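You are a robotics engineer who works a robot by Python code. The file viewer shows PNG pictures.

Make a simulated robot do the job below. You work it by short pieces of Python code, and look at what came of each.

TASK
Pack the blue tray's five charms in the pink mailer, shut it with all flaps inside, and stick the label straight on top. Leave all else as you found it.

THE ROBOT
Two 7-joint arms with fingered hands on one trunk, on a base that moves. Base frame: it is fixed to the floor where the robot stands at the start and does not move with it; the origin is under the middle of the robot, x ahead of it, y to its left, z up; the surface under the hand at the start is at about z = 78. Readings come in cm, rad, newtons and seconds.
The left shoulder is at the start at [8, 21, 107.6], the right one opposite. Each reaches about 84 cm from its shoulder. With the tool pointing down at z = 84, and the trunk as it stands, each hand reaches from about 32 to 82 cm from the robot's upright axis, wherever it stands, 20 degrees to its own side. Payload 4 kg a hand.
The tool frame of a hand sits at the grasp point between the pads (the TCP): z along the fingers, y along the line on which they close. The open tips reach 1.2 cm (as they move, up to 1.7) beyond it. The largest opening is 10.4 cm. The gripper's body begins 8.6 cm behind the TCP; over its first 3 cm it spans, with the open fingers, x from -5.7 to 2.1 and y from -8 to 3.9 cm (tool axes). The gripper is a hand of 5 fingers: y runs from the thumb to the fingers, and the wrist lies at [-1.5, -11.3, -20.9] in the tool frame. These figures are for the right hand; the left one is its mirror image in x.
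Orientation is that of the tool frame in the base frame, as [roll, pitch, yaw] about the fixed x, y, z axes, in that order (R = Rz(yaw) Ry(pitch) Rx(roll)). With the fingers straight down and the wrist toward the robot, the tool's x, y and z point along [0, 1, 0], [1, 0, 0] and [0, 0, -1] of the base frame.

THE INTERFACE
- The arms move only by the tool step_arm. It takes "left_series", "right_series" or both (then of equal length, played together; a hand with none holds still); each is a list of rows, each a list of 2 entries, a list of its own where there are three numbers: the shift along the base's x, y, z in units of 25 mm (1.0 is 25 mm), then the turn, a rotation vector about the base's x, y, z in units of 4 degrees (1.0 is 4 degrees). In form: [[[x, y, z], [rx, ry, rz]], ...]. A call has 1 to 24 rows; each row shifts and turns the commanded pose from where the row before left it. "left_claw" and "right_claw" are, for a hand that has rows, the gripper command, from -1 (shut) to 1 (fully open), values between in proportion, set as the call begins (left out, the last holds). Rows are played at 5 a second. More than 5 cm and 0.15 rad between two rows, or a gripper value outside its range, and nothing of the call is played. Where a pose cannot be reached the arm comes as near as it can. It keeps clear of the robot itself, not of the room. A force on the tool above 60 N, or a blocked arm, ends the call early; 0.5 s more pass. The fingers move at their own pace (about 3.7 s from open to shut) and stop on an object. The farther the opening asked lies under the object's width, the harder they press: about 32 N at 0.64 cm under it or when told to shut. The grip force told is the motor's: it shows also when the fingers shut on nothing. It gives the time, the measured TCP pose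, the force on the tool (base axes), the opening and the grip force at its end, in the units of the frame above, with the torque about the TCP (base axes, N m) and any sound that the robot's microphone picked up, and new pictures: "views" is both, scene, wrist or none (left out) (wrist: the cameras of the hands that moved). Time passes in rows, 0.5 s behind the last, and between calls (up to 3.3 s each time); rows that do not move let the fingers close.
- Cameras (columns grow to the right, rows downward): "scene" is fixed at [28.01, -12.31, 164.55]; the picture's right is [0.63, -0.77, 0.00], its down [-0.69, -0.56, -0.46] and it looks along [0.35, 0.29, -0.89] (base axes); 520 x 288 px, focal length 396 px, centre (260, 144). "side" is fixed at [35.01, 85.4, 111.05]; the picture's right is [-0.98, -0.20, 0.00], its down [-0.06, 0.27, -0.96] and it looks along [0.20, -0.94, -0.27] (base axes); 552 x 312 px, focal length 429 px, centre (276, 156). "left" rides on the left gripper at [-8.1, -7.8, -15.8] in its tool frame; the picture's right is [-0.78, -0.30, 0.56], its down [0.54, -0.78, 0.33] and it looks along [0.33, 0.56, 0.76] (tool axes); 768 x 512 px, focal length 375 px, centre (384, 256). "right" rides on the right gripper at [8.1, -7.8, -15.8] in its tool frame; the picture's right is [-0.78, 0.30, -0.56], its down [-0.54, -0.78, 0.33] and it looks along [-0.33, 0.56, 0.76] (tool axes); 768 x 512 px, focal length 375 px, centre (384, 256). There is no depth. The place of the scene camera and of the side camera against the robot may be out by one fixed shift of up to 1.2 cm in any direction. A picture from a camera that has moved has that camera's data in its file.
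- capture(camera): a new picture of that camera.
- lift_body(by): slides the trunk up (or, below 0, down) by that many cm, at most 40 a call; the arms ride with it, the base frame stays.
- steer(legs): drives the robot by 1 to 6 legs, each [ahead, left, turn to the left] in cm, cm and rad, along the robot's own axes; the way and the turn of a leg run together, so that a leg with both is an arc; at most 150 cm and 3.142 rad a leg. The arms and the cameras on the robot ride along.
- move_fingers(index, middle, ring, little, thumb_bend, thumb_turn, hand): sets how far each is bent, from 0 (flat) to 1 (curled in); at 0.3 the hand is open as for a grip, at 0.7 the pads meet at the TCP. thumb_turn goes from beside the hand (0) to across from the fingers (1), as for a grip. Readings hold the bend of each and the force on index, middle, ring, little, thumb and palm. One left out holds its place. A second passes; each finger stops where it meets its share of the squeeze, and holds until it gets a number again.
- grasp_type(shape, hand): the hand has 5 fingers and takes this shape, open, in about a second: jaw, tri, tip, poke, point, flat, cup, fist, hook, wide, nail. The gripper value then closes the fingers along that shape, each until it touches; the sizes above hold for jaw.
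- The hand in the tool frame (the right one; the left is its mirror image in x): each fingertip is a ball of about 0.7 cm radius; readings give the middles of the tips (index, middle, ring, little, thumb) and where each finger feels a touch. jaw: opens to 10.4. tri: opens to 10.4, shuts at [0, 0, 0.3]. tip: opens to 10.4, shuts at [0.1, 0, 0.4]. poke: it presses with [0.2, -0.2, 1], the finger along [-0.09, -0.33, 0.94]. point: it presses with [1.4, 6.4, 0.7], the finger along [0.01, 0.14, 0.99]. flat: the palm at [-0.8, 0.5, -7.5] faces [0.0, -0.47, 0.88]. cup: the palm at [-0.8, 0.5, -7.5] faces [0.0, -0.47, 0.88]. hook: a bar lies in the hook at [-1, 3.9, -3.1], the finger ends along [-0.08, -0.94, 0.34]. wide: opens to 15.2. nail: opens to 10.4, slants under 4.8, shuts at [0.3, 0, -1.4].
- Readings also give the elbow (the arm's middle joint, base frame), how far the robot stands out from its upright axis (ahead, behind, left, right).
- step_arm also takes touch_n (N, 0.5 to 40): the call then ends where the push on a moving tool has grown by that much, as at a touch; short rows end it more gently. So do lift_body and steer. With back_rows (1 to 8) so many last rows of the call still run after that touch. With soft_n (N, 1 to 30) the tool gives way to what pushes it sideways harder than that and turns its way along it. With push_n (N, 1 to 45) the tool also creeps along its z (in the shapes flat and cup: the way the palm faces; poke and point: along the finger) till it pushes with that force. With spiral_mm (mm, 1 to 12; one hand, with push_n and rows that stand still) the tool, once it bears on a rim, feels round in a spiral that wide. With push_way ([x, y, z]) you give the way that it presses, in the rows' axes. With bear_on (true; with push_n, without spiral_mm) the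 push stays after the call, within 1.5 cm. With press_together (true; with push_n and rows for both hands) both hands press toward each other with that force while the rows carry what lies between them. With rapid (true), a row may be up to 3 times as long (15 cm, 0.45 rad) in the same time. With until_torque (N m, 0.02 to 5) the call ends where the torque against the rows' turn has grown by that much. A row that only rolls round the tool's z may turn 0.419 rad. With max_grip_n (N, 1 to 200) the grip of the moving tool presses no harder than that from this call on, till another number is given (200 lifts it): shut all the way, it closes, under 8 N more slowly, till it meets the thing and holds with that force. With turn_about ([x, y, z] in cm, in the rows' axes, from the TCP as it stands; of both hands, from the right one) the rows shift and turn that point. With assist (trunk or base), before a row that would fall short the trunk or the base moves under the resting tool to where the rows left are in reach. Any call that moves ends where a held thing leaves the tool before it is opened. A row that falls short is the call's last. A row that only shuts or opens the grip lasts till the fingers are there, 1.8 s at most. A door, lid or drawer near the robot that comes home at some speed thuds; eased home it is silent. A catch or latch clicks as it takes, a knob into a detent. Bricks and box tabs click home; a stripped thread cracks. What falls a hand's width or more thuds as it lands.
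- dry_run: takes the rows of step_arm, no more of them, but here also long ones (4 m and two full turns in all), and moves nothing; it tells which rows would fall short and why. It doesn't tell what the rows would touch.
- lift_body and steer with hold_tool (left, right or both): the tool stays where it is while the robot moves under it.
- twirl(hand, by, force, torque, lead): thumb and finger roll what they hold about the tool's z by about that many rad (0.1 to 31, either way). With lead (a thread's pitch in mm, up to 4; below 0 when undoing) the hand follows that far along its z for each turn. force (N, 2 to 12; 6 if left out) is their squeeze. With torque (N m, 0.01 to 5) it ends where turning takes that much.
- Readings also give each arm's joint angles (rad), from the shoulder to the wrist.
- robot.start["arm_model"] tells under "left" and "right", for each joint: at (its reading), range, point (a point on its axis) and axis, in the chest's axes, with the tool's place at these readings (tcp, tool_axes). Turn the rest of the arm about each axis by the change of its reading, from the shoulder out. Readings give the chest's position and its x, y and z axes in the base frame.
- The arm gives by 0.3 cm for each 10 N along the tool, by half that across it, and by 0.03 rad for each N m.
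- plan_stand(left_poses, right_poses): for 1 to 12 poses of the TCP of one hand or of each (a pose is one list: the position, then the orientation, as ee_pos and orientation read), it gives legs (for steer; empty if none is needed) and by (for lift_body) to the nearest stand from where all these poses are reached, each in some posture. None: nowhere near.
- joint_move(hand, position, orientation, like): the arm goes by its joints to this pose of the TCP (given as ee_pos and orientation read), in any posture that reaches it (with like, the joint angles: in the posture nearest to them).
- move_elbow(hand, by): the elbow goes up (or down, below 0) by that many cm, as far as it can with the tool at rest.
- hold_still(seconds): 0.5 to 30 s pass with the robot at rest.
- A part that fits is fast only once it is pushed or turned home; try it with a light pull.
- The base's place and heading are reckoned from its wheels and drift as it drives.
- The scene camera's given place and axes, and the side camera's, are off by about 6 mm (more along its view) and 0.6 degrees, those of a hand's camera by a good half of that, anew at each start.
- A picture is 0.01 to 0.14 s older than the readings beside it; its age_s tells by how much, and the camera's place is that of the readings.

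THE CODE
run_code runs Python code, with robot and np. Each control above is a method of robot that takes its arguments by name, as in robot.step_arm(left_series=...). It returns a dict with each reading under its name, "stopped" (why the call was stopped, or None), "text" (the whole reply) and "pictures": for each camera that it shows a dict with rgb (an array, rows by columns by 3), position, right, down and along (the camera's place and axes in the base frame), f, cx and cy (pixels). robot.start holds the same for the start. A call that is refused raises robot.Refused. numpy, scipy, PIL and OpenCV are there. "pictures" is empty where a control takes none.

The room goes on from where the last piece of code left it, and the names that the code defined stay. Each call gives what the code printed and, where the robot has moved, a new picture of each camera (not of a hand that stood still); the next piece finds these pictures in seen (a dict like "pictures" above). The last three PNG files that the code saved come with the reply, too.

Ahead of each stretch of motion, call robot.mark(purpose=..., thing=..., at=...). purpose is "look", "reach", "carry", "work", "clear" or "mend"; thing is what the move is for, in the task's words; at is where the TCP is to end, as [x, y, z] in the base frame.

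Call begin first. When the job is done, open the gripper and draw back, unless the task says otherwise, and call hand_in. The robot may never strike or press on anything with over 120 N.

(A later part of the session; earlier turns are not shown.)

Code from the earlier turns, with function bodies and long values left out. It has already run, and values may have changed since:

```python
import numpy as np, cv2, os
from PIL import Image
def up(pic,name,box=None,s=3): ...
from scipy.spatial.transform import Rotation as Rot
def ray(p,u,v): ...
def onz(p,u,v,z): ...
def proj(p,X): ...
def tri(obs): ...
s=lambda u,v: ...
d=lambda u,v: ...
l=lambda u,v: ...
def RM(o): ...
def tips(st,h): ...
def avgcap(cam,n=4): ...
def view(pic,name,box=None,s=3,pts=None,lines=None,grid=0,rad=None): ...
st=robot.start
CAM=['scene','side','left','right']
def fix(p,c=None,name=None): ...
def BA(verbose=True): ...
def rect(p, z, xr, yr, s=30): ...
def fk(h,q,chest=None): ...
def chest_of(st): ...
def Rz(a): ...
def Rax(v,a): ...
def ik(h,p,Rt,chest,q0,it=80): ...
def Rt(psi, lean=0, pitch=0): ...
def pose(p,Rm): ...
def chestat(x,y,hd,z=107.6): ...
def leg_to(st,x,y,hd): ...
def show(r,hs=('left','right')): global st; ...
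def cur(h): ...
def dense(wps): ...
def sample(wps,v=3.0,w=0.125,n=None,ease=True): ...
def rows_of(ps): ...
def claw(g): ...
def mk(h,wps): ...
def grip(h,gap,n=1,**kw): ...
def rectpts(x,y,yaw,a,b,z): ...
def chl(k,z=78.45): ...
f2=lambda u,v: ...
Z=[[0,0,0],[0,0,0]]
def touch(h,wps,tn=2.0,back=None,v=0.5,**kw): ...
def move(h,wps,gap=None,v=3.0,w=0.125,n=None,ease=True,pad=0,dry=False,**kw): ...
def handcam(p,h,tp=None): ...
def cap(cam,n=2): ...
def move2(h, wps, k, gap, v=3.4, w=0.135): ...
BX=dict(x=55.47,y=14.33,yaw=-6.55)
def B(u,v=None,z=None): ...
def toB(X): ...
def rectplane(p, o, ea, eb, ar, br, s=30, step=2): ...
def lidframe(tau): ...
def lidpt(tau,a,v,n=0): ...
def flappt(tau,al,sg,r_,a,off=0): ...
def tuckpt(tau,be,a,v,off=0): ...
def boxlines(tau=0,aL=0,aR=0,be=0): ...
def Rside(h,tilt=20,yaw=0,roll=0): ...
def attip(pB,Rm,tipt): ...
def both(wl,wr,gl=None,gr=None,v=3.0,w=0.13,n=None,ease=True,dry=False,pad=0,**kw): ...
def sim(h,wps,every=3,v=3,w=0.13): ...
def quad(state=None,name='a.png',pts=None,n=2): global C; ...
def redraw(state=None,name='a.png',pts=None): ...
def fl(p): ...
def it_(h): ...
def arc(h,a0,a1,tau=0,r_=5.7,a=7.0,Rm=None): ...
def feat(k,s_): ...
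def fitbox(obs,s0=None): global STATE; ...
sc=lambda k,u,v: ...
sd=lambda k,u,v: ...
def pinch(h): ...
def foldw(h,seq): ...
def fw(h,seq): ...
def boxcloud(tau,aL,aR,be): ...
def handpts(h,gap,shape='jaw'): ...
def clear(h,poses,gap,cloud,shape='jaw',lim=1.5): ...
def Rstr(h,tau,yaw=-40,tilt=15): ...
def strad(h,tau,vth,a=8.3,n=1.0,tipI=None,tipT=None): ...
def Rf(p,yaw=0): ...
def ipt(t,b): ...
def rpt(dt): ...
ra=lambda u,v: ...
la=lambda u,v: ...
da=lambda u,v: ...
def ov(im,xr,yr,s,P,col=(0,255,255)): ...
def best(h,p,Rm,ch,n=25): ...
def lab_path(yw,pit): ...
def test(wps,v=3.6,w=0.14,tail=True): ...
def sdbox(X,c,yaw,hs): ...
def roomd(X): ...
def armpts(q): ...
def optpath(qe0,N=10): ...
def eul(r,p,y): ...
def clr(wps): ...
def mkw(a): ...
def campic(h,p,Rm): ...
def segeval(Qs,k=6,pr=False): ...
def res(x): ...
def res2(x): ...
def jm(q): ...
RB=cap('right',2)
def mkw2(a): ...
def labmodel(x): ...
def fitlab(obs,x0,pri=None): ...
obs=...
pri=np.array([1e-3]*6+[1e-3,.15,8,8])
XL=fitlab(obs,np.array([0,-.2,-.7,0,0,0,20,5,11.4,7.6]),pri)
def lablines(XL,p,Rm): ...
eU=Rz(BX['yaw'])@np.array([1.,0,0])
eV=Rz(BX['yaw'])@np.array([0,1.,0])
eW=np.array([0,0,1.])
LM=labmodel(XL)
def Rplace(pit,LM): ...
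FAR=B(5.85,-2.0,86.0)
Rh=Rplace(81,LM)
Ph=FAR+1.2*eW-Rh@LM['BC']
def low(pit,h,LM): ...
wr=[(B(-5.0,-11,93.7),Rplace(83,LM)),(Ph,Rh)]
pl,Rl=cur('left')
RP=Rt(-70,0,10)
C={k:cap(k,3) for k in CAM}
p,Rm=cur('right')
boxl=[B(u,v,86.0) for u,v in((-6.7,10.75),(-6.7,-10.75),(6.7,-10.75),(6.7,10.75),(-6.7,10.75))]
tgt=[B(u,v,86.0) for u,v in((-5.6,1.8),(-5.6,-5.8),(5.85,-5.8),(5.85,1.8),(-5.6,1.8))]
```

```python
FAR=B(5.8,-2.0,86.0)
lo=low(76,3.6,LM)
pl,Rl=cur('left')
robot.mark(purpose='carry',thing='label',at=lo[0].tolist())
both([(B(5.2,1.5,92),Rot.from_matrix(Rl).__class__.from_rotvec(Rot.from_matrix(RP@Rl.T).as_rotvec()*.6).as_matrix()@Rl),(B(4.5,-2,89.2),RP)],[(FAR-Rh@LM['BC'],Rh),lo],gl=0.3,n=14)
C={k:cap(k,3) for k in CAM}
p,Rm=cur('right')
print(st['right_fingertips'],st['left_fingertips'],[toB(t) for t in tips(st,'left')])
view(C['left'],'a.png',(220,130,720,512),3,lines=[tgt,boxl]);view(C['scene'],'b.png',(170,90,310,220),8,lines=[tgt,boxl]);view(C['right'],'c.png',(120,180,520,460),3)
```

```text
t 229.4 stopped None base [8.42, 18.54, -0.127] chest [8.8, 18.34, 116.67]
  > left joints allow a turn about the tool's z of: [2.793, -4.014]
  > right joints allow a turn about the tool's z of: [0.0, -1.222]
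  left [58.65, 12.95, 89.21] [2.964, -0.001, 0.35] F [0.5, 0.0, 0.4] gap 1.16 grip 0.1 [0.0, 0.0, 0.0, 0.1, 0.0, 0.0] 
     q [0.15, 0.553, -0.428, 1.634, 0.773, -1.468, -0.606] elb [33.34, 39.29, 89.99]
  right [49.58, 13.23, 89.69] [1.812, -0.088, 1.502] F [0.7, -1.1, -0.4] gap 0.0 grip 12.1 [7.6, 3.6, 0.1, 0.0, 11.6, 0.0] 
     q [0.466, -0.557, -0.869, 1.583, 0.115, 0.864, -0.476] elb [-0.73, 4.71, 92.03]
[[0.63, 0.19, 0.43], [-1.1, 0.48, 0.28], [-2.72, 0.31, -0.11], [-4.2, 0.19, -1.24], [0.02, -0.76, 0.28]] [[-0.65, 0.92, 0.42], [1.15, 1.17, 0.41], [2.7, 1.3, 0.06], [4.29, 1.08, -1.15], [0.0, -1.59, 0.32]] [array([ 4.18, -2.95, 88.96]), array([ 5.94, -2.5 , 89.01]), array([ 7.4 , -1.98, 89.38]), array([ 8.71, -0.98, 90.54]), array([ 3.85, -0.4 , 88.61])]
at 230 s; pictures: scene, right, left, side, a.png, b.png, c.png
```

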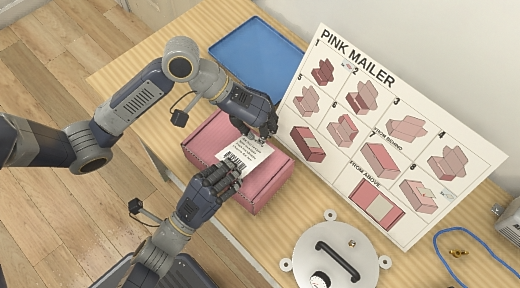

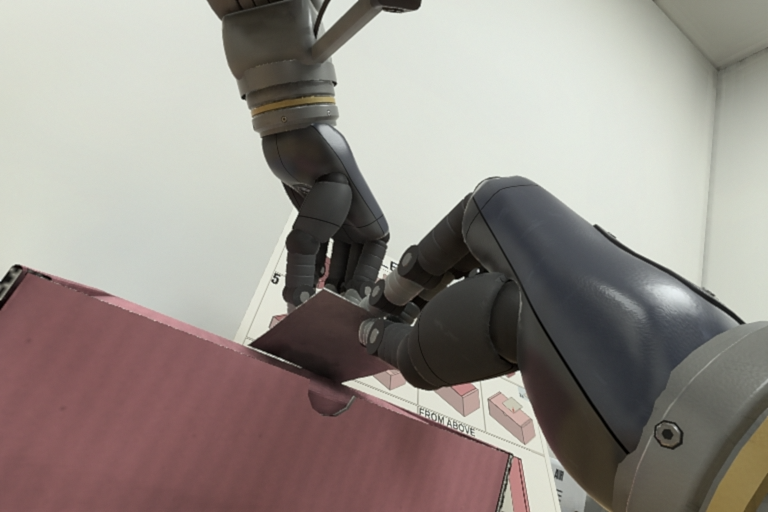

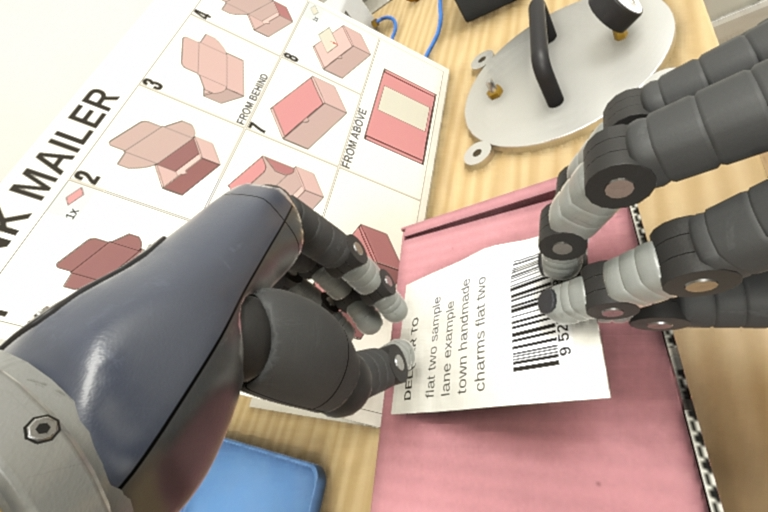

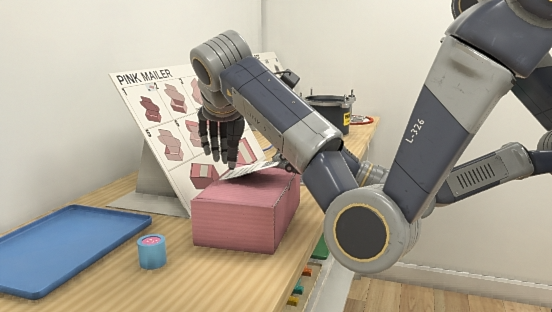

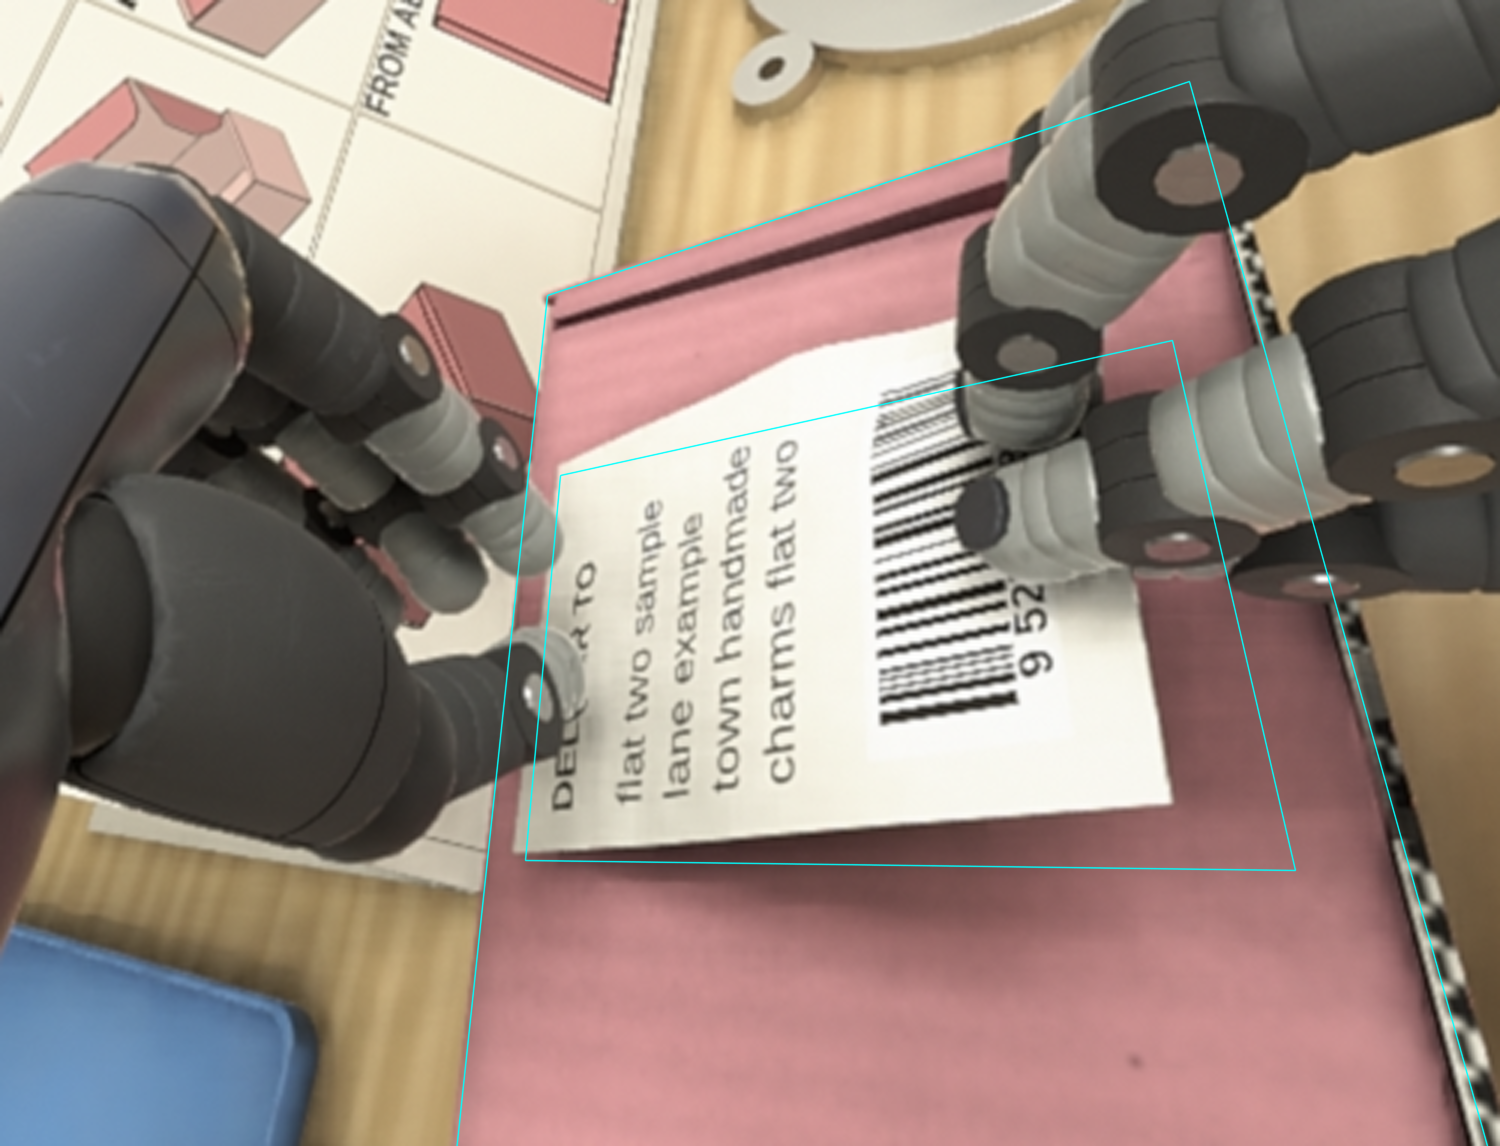

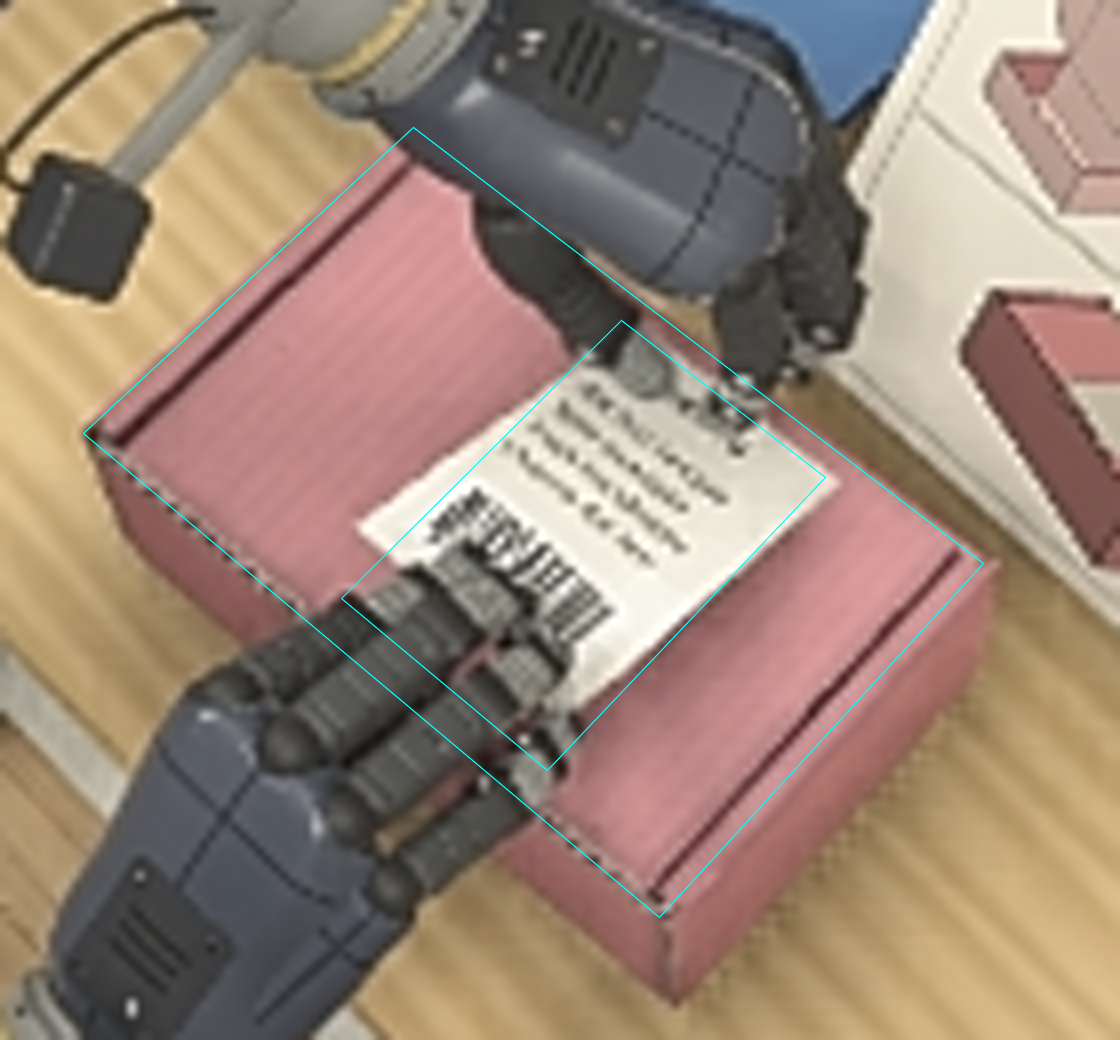

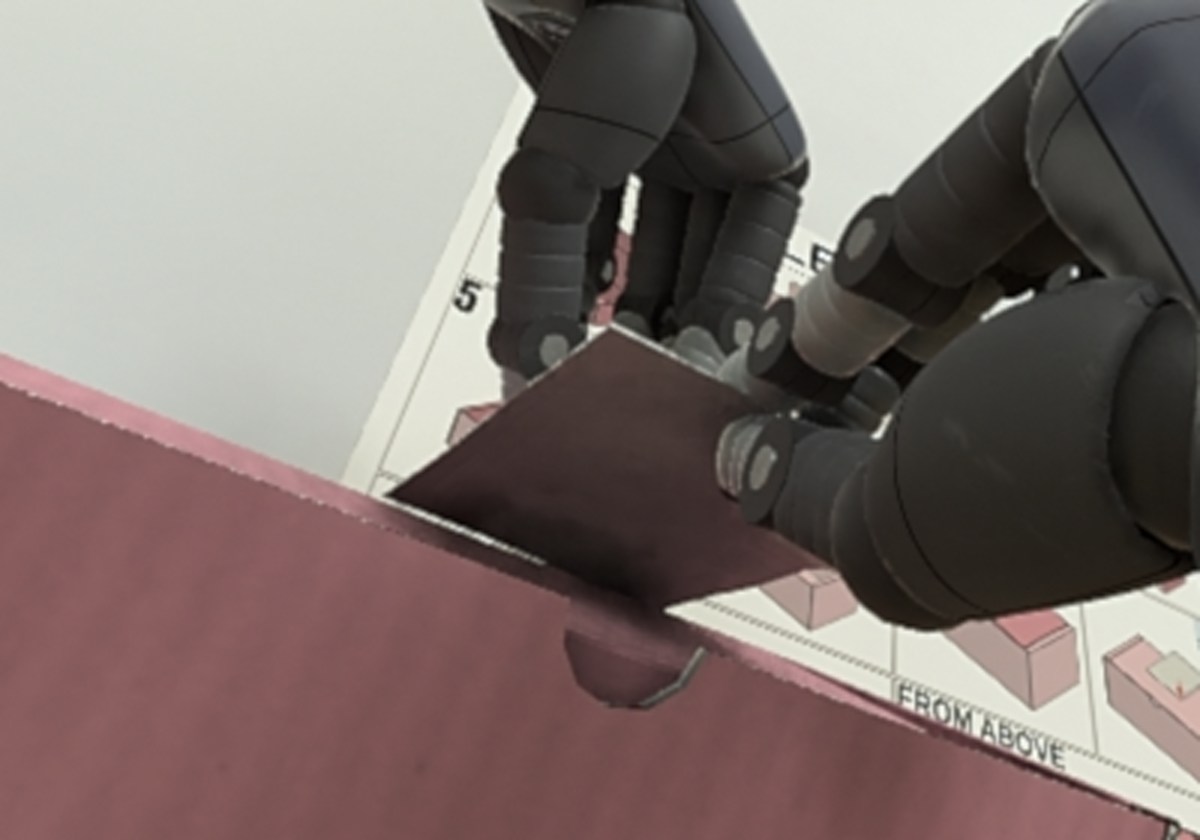

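```python
RP=Rt(-70,0,5)
robot.mark(purpose='work',thing='label',at=B(4.9,-2.1,87.0).tolist())
r=touch('left',[(B(4.9,-2.1,87.9),RP),B(4.9,-2.1,86.6)],tn=3.0,v=0.3)
C={k:cap(k,3) for k in CAM}
print(st['right_wrist_force'],st['left_fingertips'],st.get('left_touch'),[toB(t) for t in tips(st,'left')])
view(C['left'],'a.png',(220,130,720,512),3,lines=[tgt,boxl]);view(C['right'],'c.png',(120,180,520,460),3)
```

```text
t 231.8 stopped stopped in row 9 (left hand): the force on the tool changed by as much as was asked; the commanded pose now lies on the row's line, as far along as the tool got base [8.42, 18.54, -0.127] chest [8.8, 18.33, 116.67]
  > left joints allow a turn about the tool's z of: [2.618, -3.84]
  > stopped in row 9 (left hand): the force on the tool changed by as much as was asked; the commanded pose now lies on the row's line, as far along as the tool got
  left [59.19, 12.45, 87.5] [3.057, 0.002, 0.352] F [0.9, 0.8, 0.7] gap 0.49 grip 0.0 [0.0, 0.0, 0.0, 0.0, 0.5, 0.0] 
     q [0.115, 0.6, -0.457, 1.557, 0.723, -1.487, -0.574] elb [34.78, 39.13, 90.81]
[0.3, 0.2, -0.1] [[-0.65, 0.85, 0.33], [1.09, 0.91, 0.44], [2.66, 0.93, -0.01], [4.29, 1.08, -1.15], [0.01, -0.93, 0.18]] [None, None, None, None, [-0.43, -1.22, 1.18]] [array([ 4.7 , -3.33, 87.24]), array([ 6.34, -2.74, 87.14]), array([ 7.79, -2.13, 87.58]), array([ 9.32, -1.56, 88.73]), array([ 4.64, -1.43, 87.24])]
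at 232 s; pictures: scene, left, side, a.png, c.png
```

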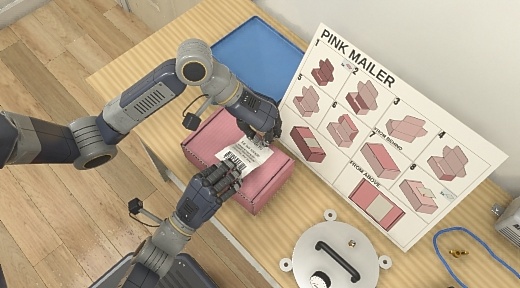

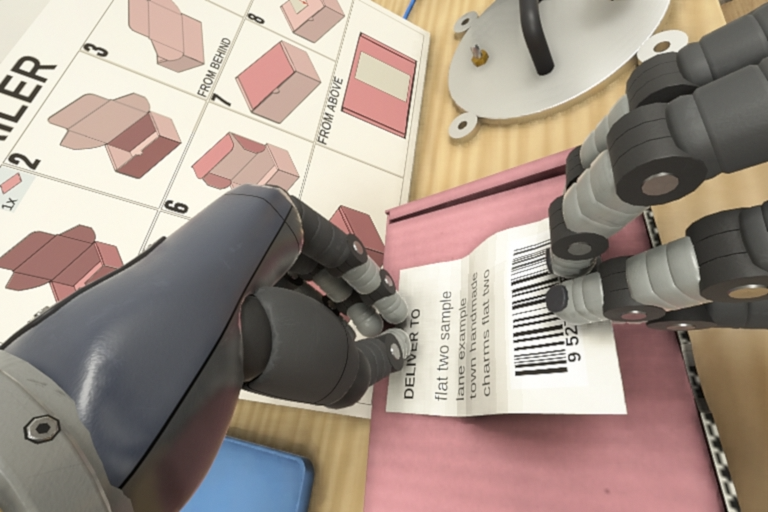

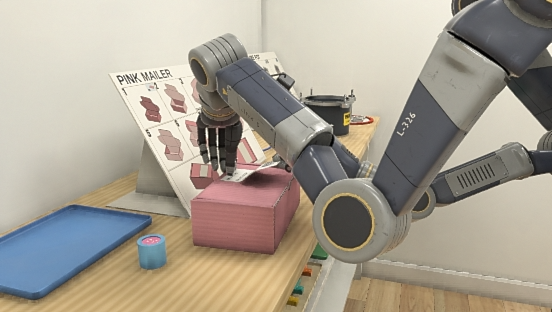

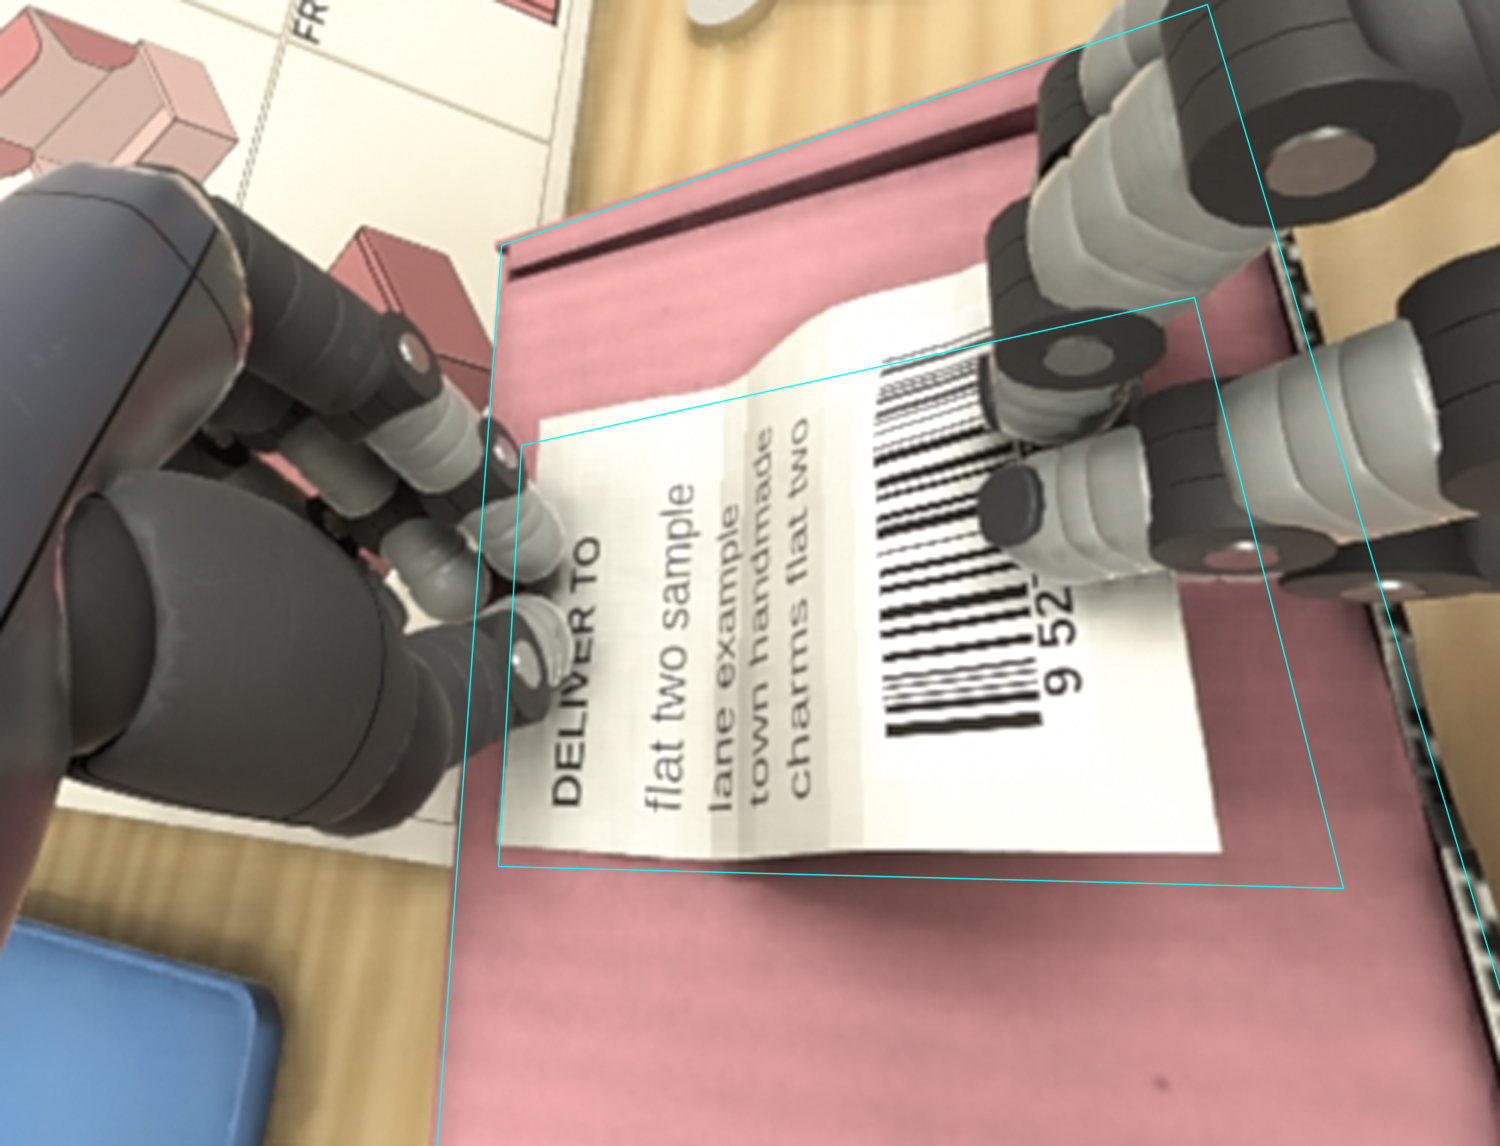

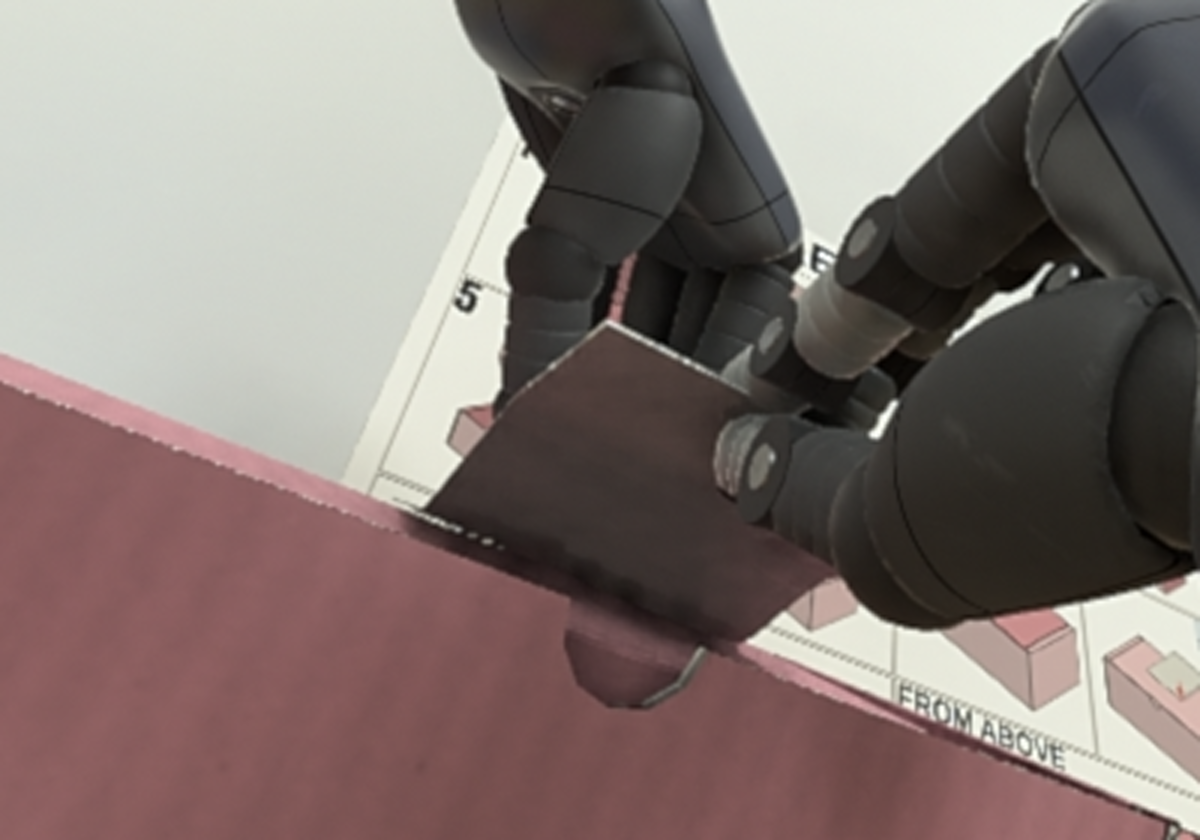

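```python
Lc=C['left']
for z in(86.0,86.3):
    P={k:np.array(toB(onz(Lc,220+u/3,130+v/3,z))) for k,(u,v) in dict(BL=(501,846),BR=(539,420),R2=(728,386),L2=(712,858),bk1=(500,250),bk2=(434,1140)).items()}
    print(z,P)
    an=lambda a,b:np.degrees(np.arctan2(*(P[b]-P[a])[[1,0]]))
    print('far edge',an('BR','BL')-90,'left',an('L2','BL'),'right',an('R2','BR'),'box back',an('bk1','bk2')-90)
a=rect(Lc,86.1,(46,63),(3,21),45);b=rect(C['scene'],86.1,(46,63),(3,21),45)
for im in(a,b): ov(im,(46,63),(3,21),45,tgt)
Image.fromarray(np.hstack([a,b])).save('a.png')
view(C['side'],'b.png',(185,140,305,215),10,lines=[tgt])
```

```text
86.0 {'BL': array([ 5.8 ,  1.49, 86.  ]), 'BR': array([ 5.46, -6.25, 86.  ]), 'R2': array([ 1.47, -6.06, 86.  ]), 'L2': array([ 1.98,  1.61, 86.  ]), 'bk1': array([  6.71, -10.61,  86.  ]), 'bk2': array([ 6.76,  5.71, 86.  ])}
far edge -2.5560861722201054 left -1.8405006096372394 right -2.74388211902861 box back -0.16800372203660174
86.3 {'BL': array([ 5.59,  1.52, 86.3 ]), 'BR': array([ 5.25, -6.08, 86.3 ]), 'R2': array([ 1.34, -5.89, 86.3 ]), 'L2': array([ 1.84,  1.64, 86.3 ]), 'bk1': array([  6.48, -10.37,  86.3 ]), 'bk2': array([ 6.53,  5.66, 86.3 ])}
far edge -2.5560861722200627 left -1.8405006096372447 right -2.743882119028594 box back -0.16800372203663017
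at 232 s; pictures: a.png, b.png
```

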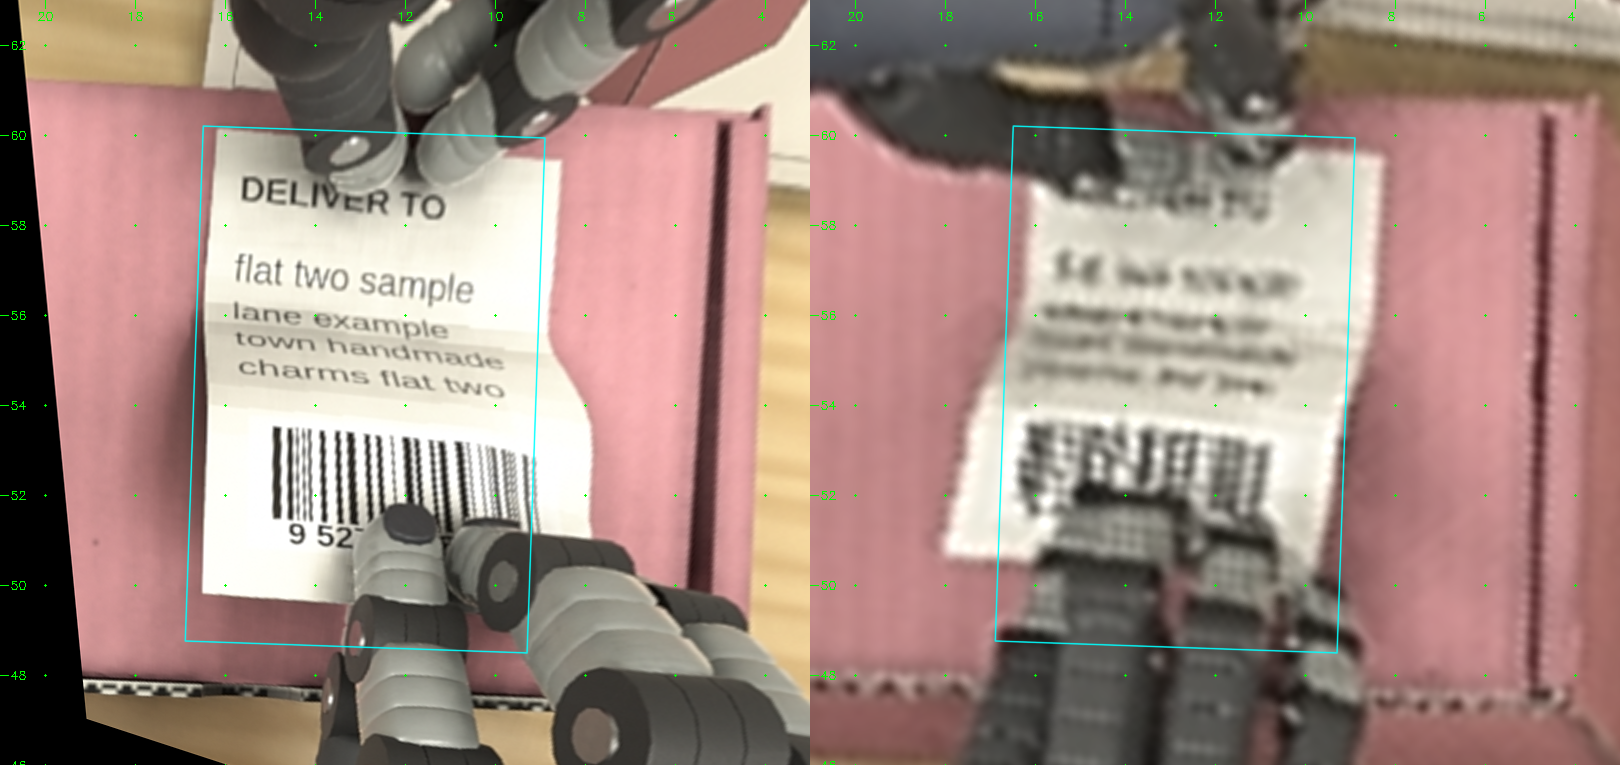

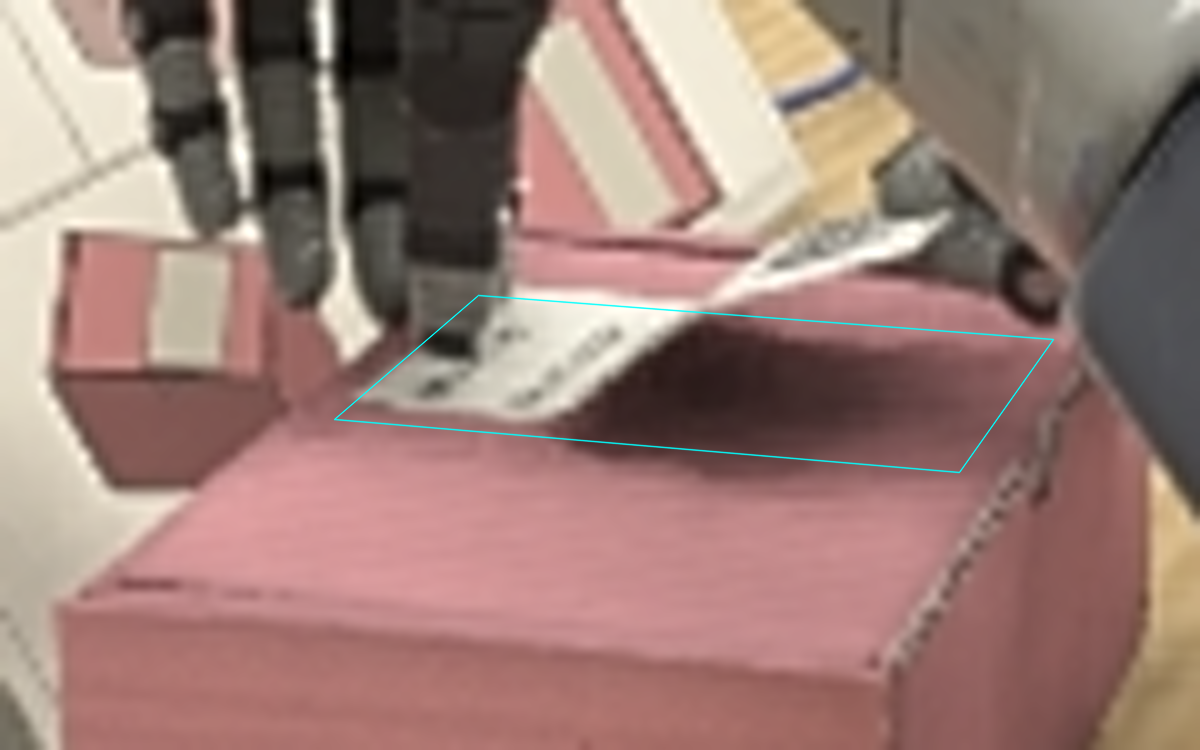

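```python
p,Rm=cur('right');pin=B(4.3,-1.3,86);T=Rz(2.4)
tg=pin+T@(p-pin)+0.05*eU
robot.mark(purpose='work',thing='label',at=tg.tolist())
move('right',[(tg,T@Rm)],n=3)
C={k:cap(k,3) for k in CAM};Lc=C['left']
view(Lc,'b.png',(220,130,720,512),3,lines=[tgt,boxl])
a=rect(Lc,86.1,(46,63),(3,21),45);b=rect(C['scene'],86.1,(46,63),(3,21),45)
for im in(a,b): ov(im,(46,63),(3,21),45,tgt)
Image.fromarray(np.hstack([a,b])).save('a.png');print(st['left_wrist_force'],st['left_finger forces'])
```

```text
t 232.8 stopped None base [8.42, 18.54, -0.127] chest [8.78, 18.34, 116.68]
  > right joints allow a turn about the tool's z of: [0.175, -1.222]
  right [49.68, 12.81, 89.77] [1.816, -0.087, 1.547] F [0.4, 1.8, 0.5] gap 0.0 grip 12.7 [7.4, 3.9, 0.0, 0.0, 11.3, 0.0] 
     q [0.405, -0.541, -0.806, 1.606, 0.101, 0.831, -0.426] elb [-1.26, 3.36, 91.8]
[0.2, -0.5, 0.8] [0.0, 0.0, 0.0, 0.0, 1.4, 0.0]
at 233 s; pictures: scene, right, side, b.png, a.png
```

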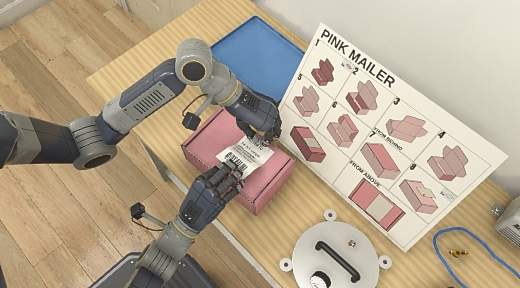

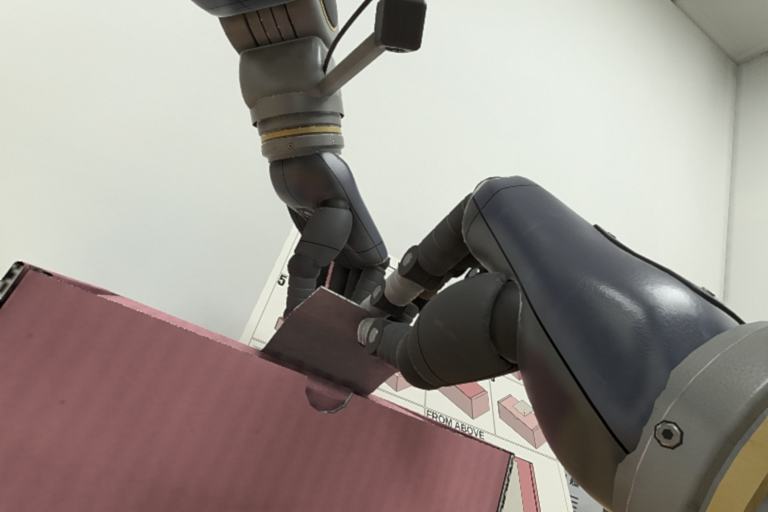

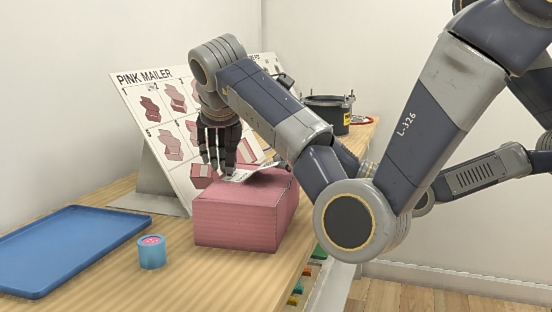

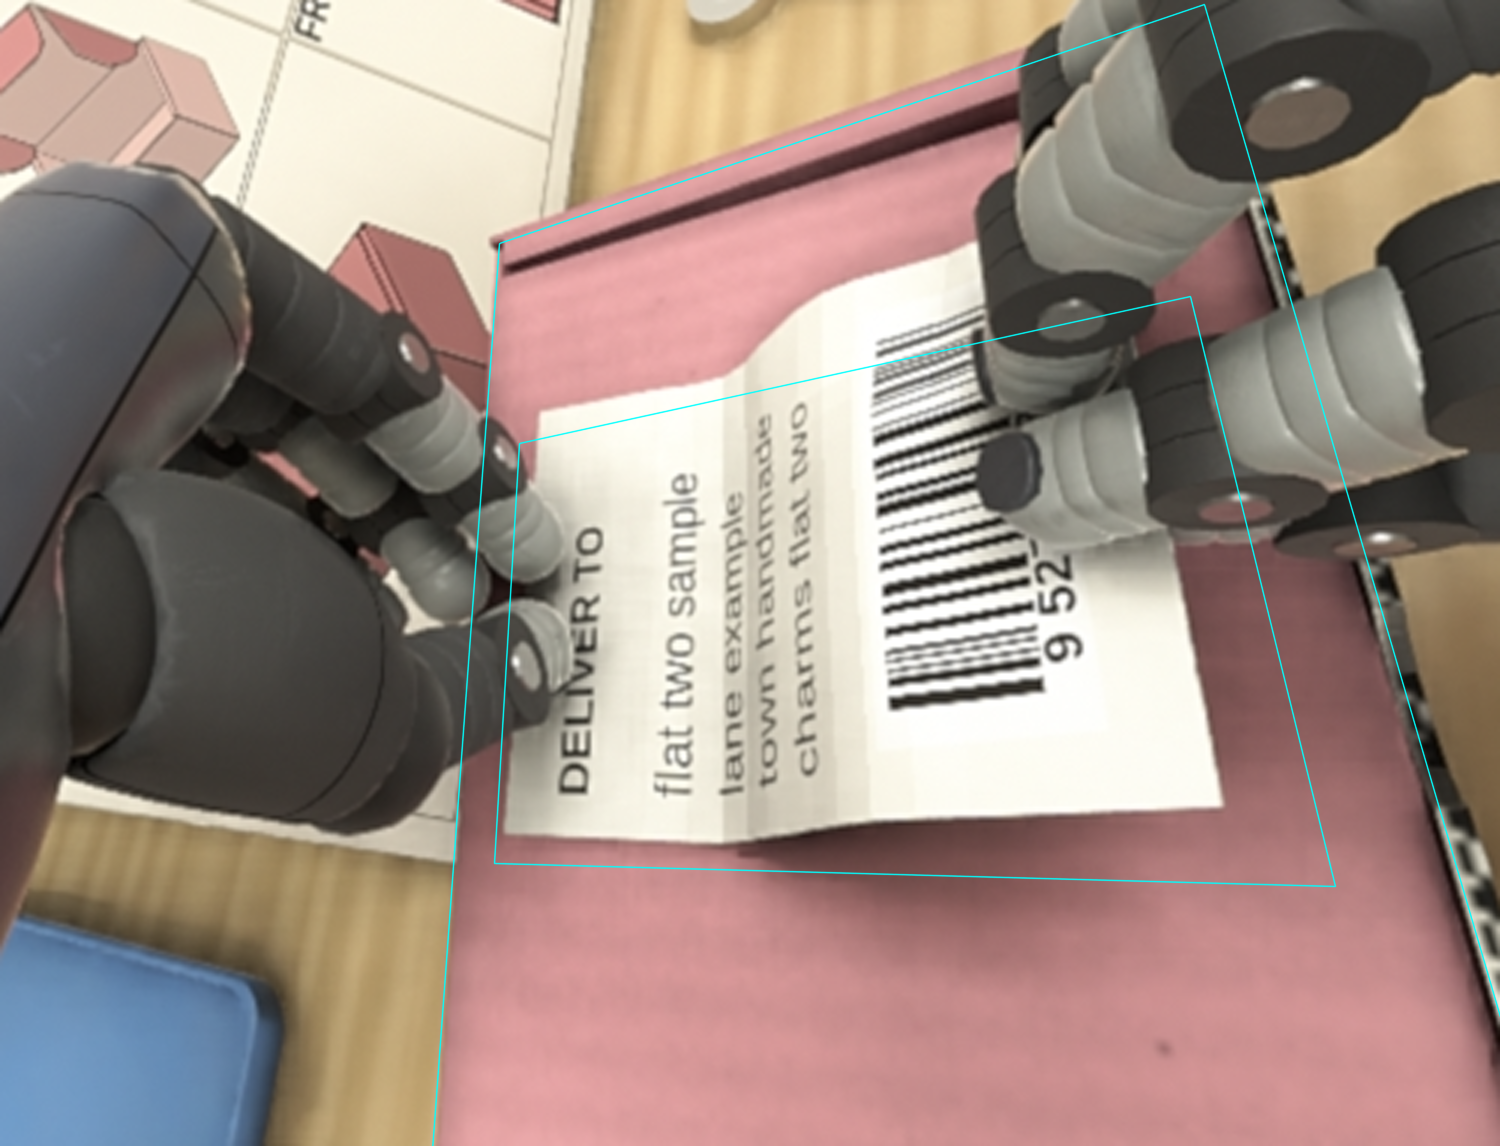

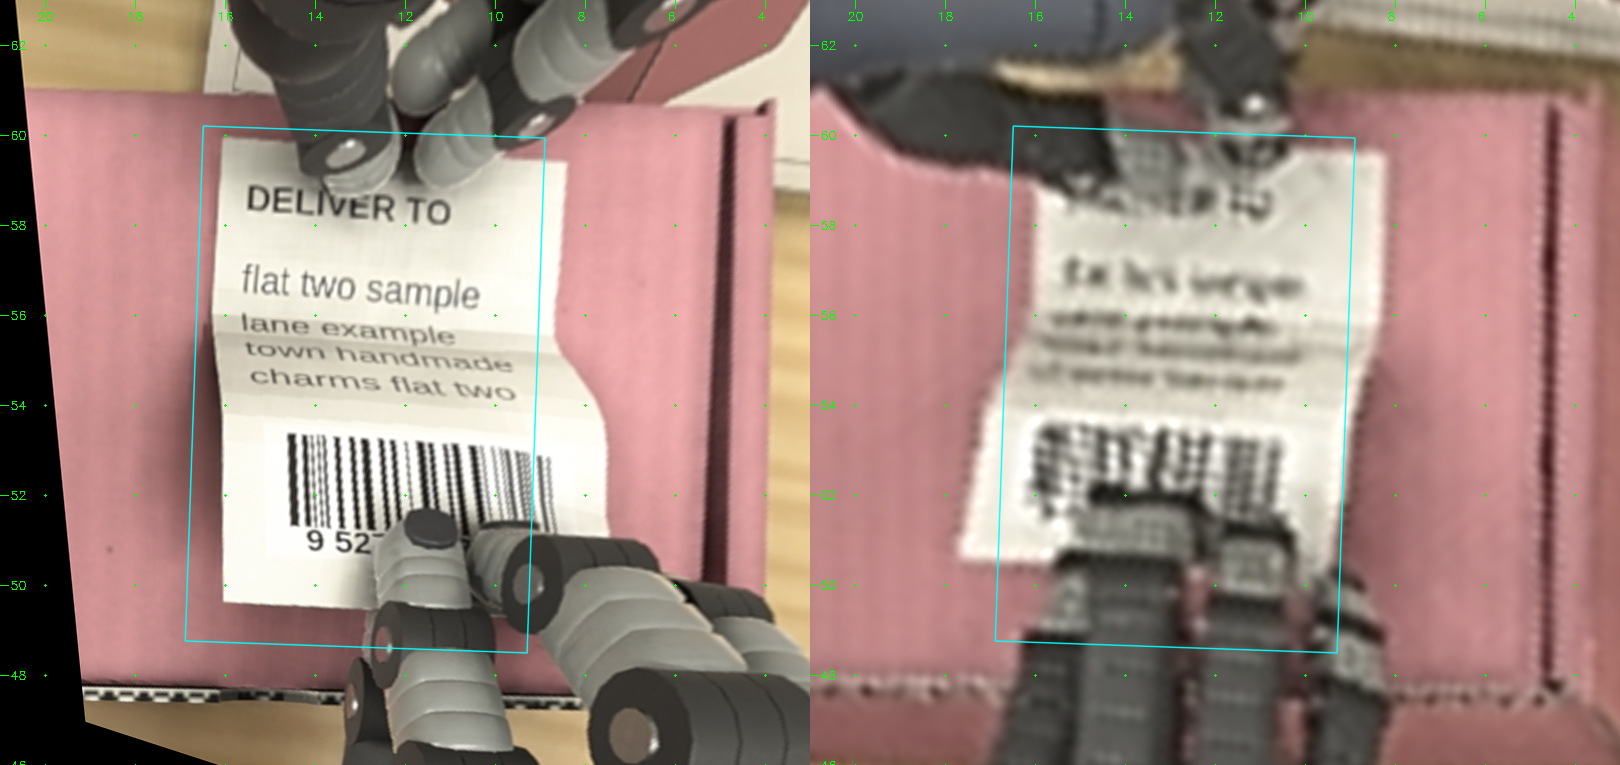

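```python
p,Rm=cur('right')
end=p-7.5*eU-4*eV+[0,0,0.3]
robot.mark(purpose='clear',thing='label',at=end.tolist())
rows=[Z,Z]+rows_of(sample(mk('right',[p-2.2*eU,end]),1.6,.1))
tx=robot.dry_run(right_series=rows)['text'];print(tx);assert 'every row' in tx
r=robot.step_arm(right_series=rows,right_claw=claw(1.3));show(r)
C={k:cap(k,3) for k in CAM};Lc=C['left']
view(C['side'],'b.png',(185,140,305,215),10)
a=rect(Lc,86.1,(46,63),(3,21),45);b=rect(C['scene'],86.1,(46,63),(3,21),45)
Image.fromarray(np.hstack([a,b])).save('a.png')
```

```text
every row is in reach
right fingertips at the last pose, as now bent (base frame): [[42.5, 9.6, 90.2], [42.4, 8.0, 90.3], [42.0, 6.4, 90.1], [40.9, 4.9, 90.2], [42.1, 9.2, 89.3]]
t 235.9 stopped None base [8.42, 18.54, -0.127] chest [8.78, 18.32, 116.67]
  > right joints allow a turn about the tool's z of: [0.349, -4.189]
  left [59.1, 12.51, 87.5] [3.057, 0.001, 0.354] F [1.1, 0.4, 0.5] gap 0.49 grip 0.0 [0.1, 0.0, 0.0, 0.0, 0.0, 0.0] 
     q [0.119, 0.599, -0.456, 1.559, 0.723, -1.487, -0.576] elb [34.78, 39.13, 90.81]
  right [42.18, 9.06, 90.13] [1.817, -0.089, 1.544] F [0.4, 1.0, -0.4] gap 1.37 grip 0.0 [0.0, 0.1, 0.0, 0.0, 0.7, 0.1] 
     q [0.129, -0.757, -0.503, 1.759, 0.04, 0.944, -0.311] elb [-7.41, 0.93, 96.17]
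at 236 s; pictures: scene, right, side, b.png, a.png
```

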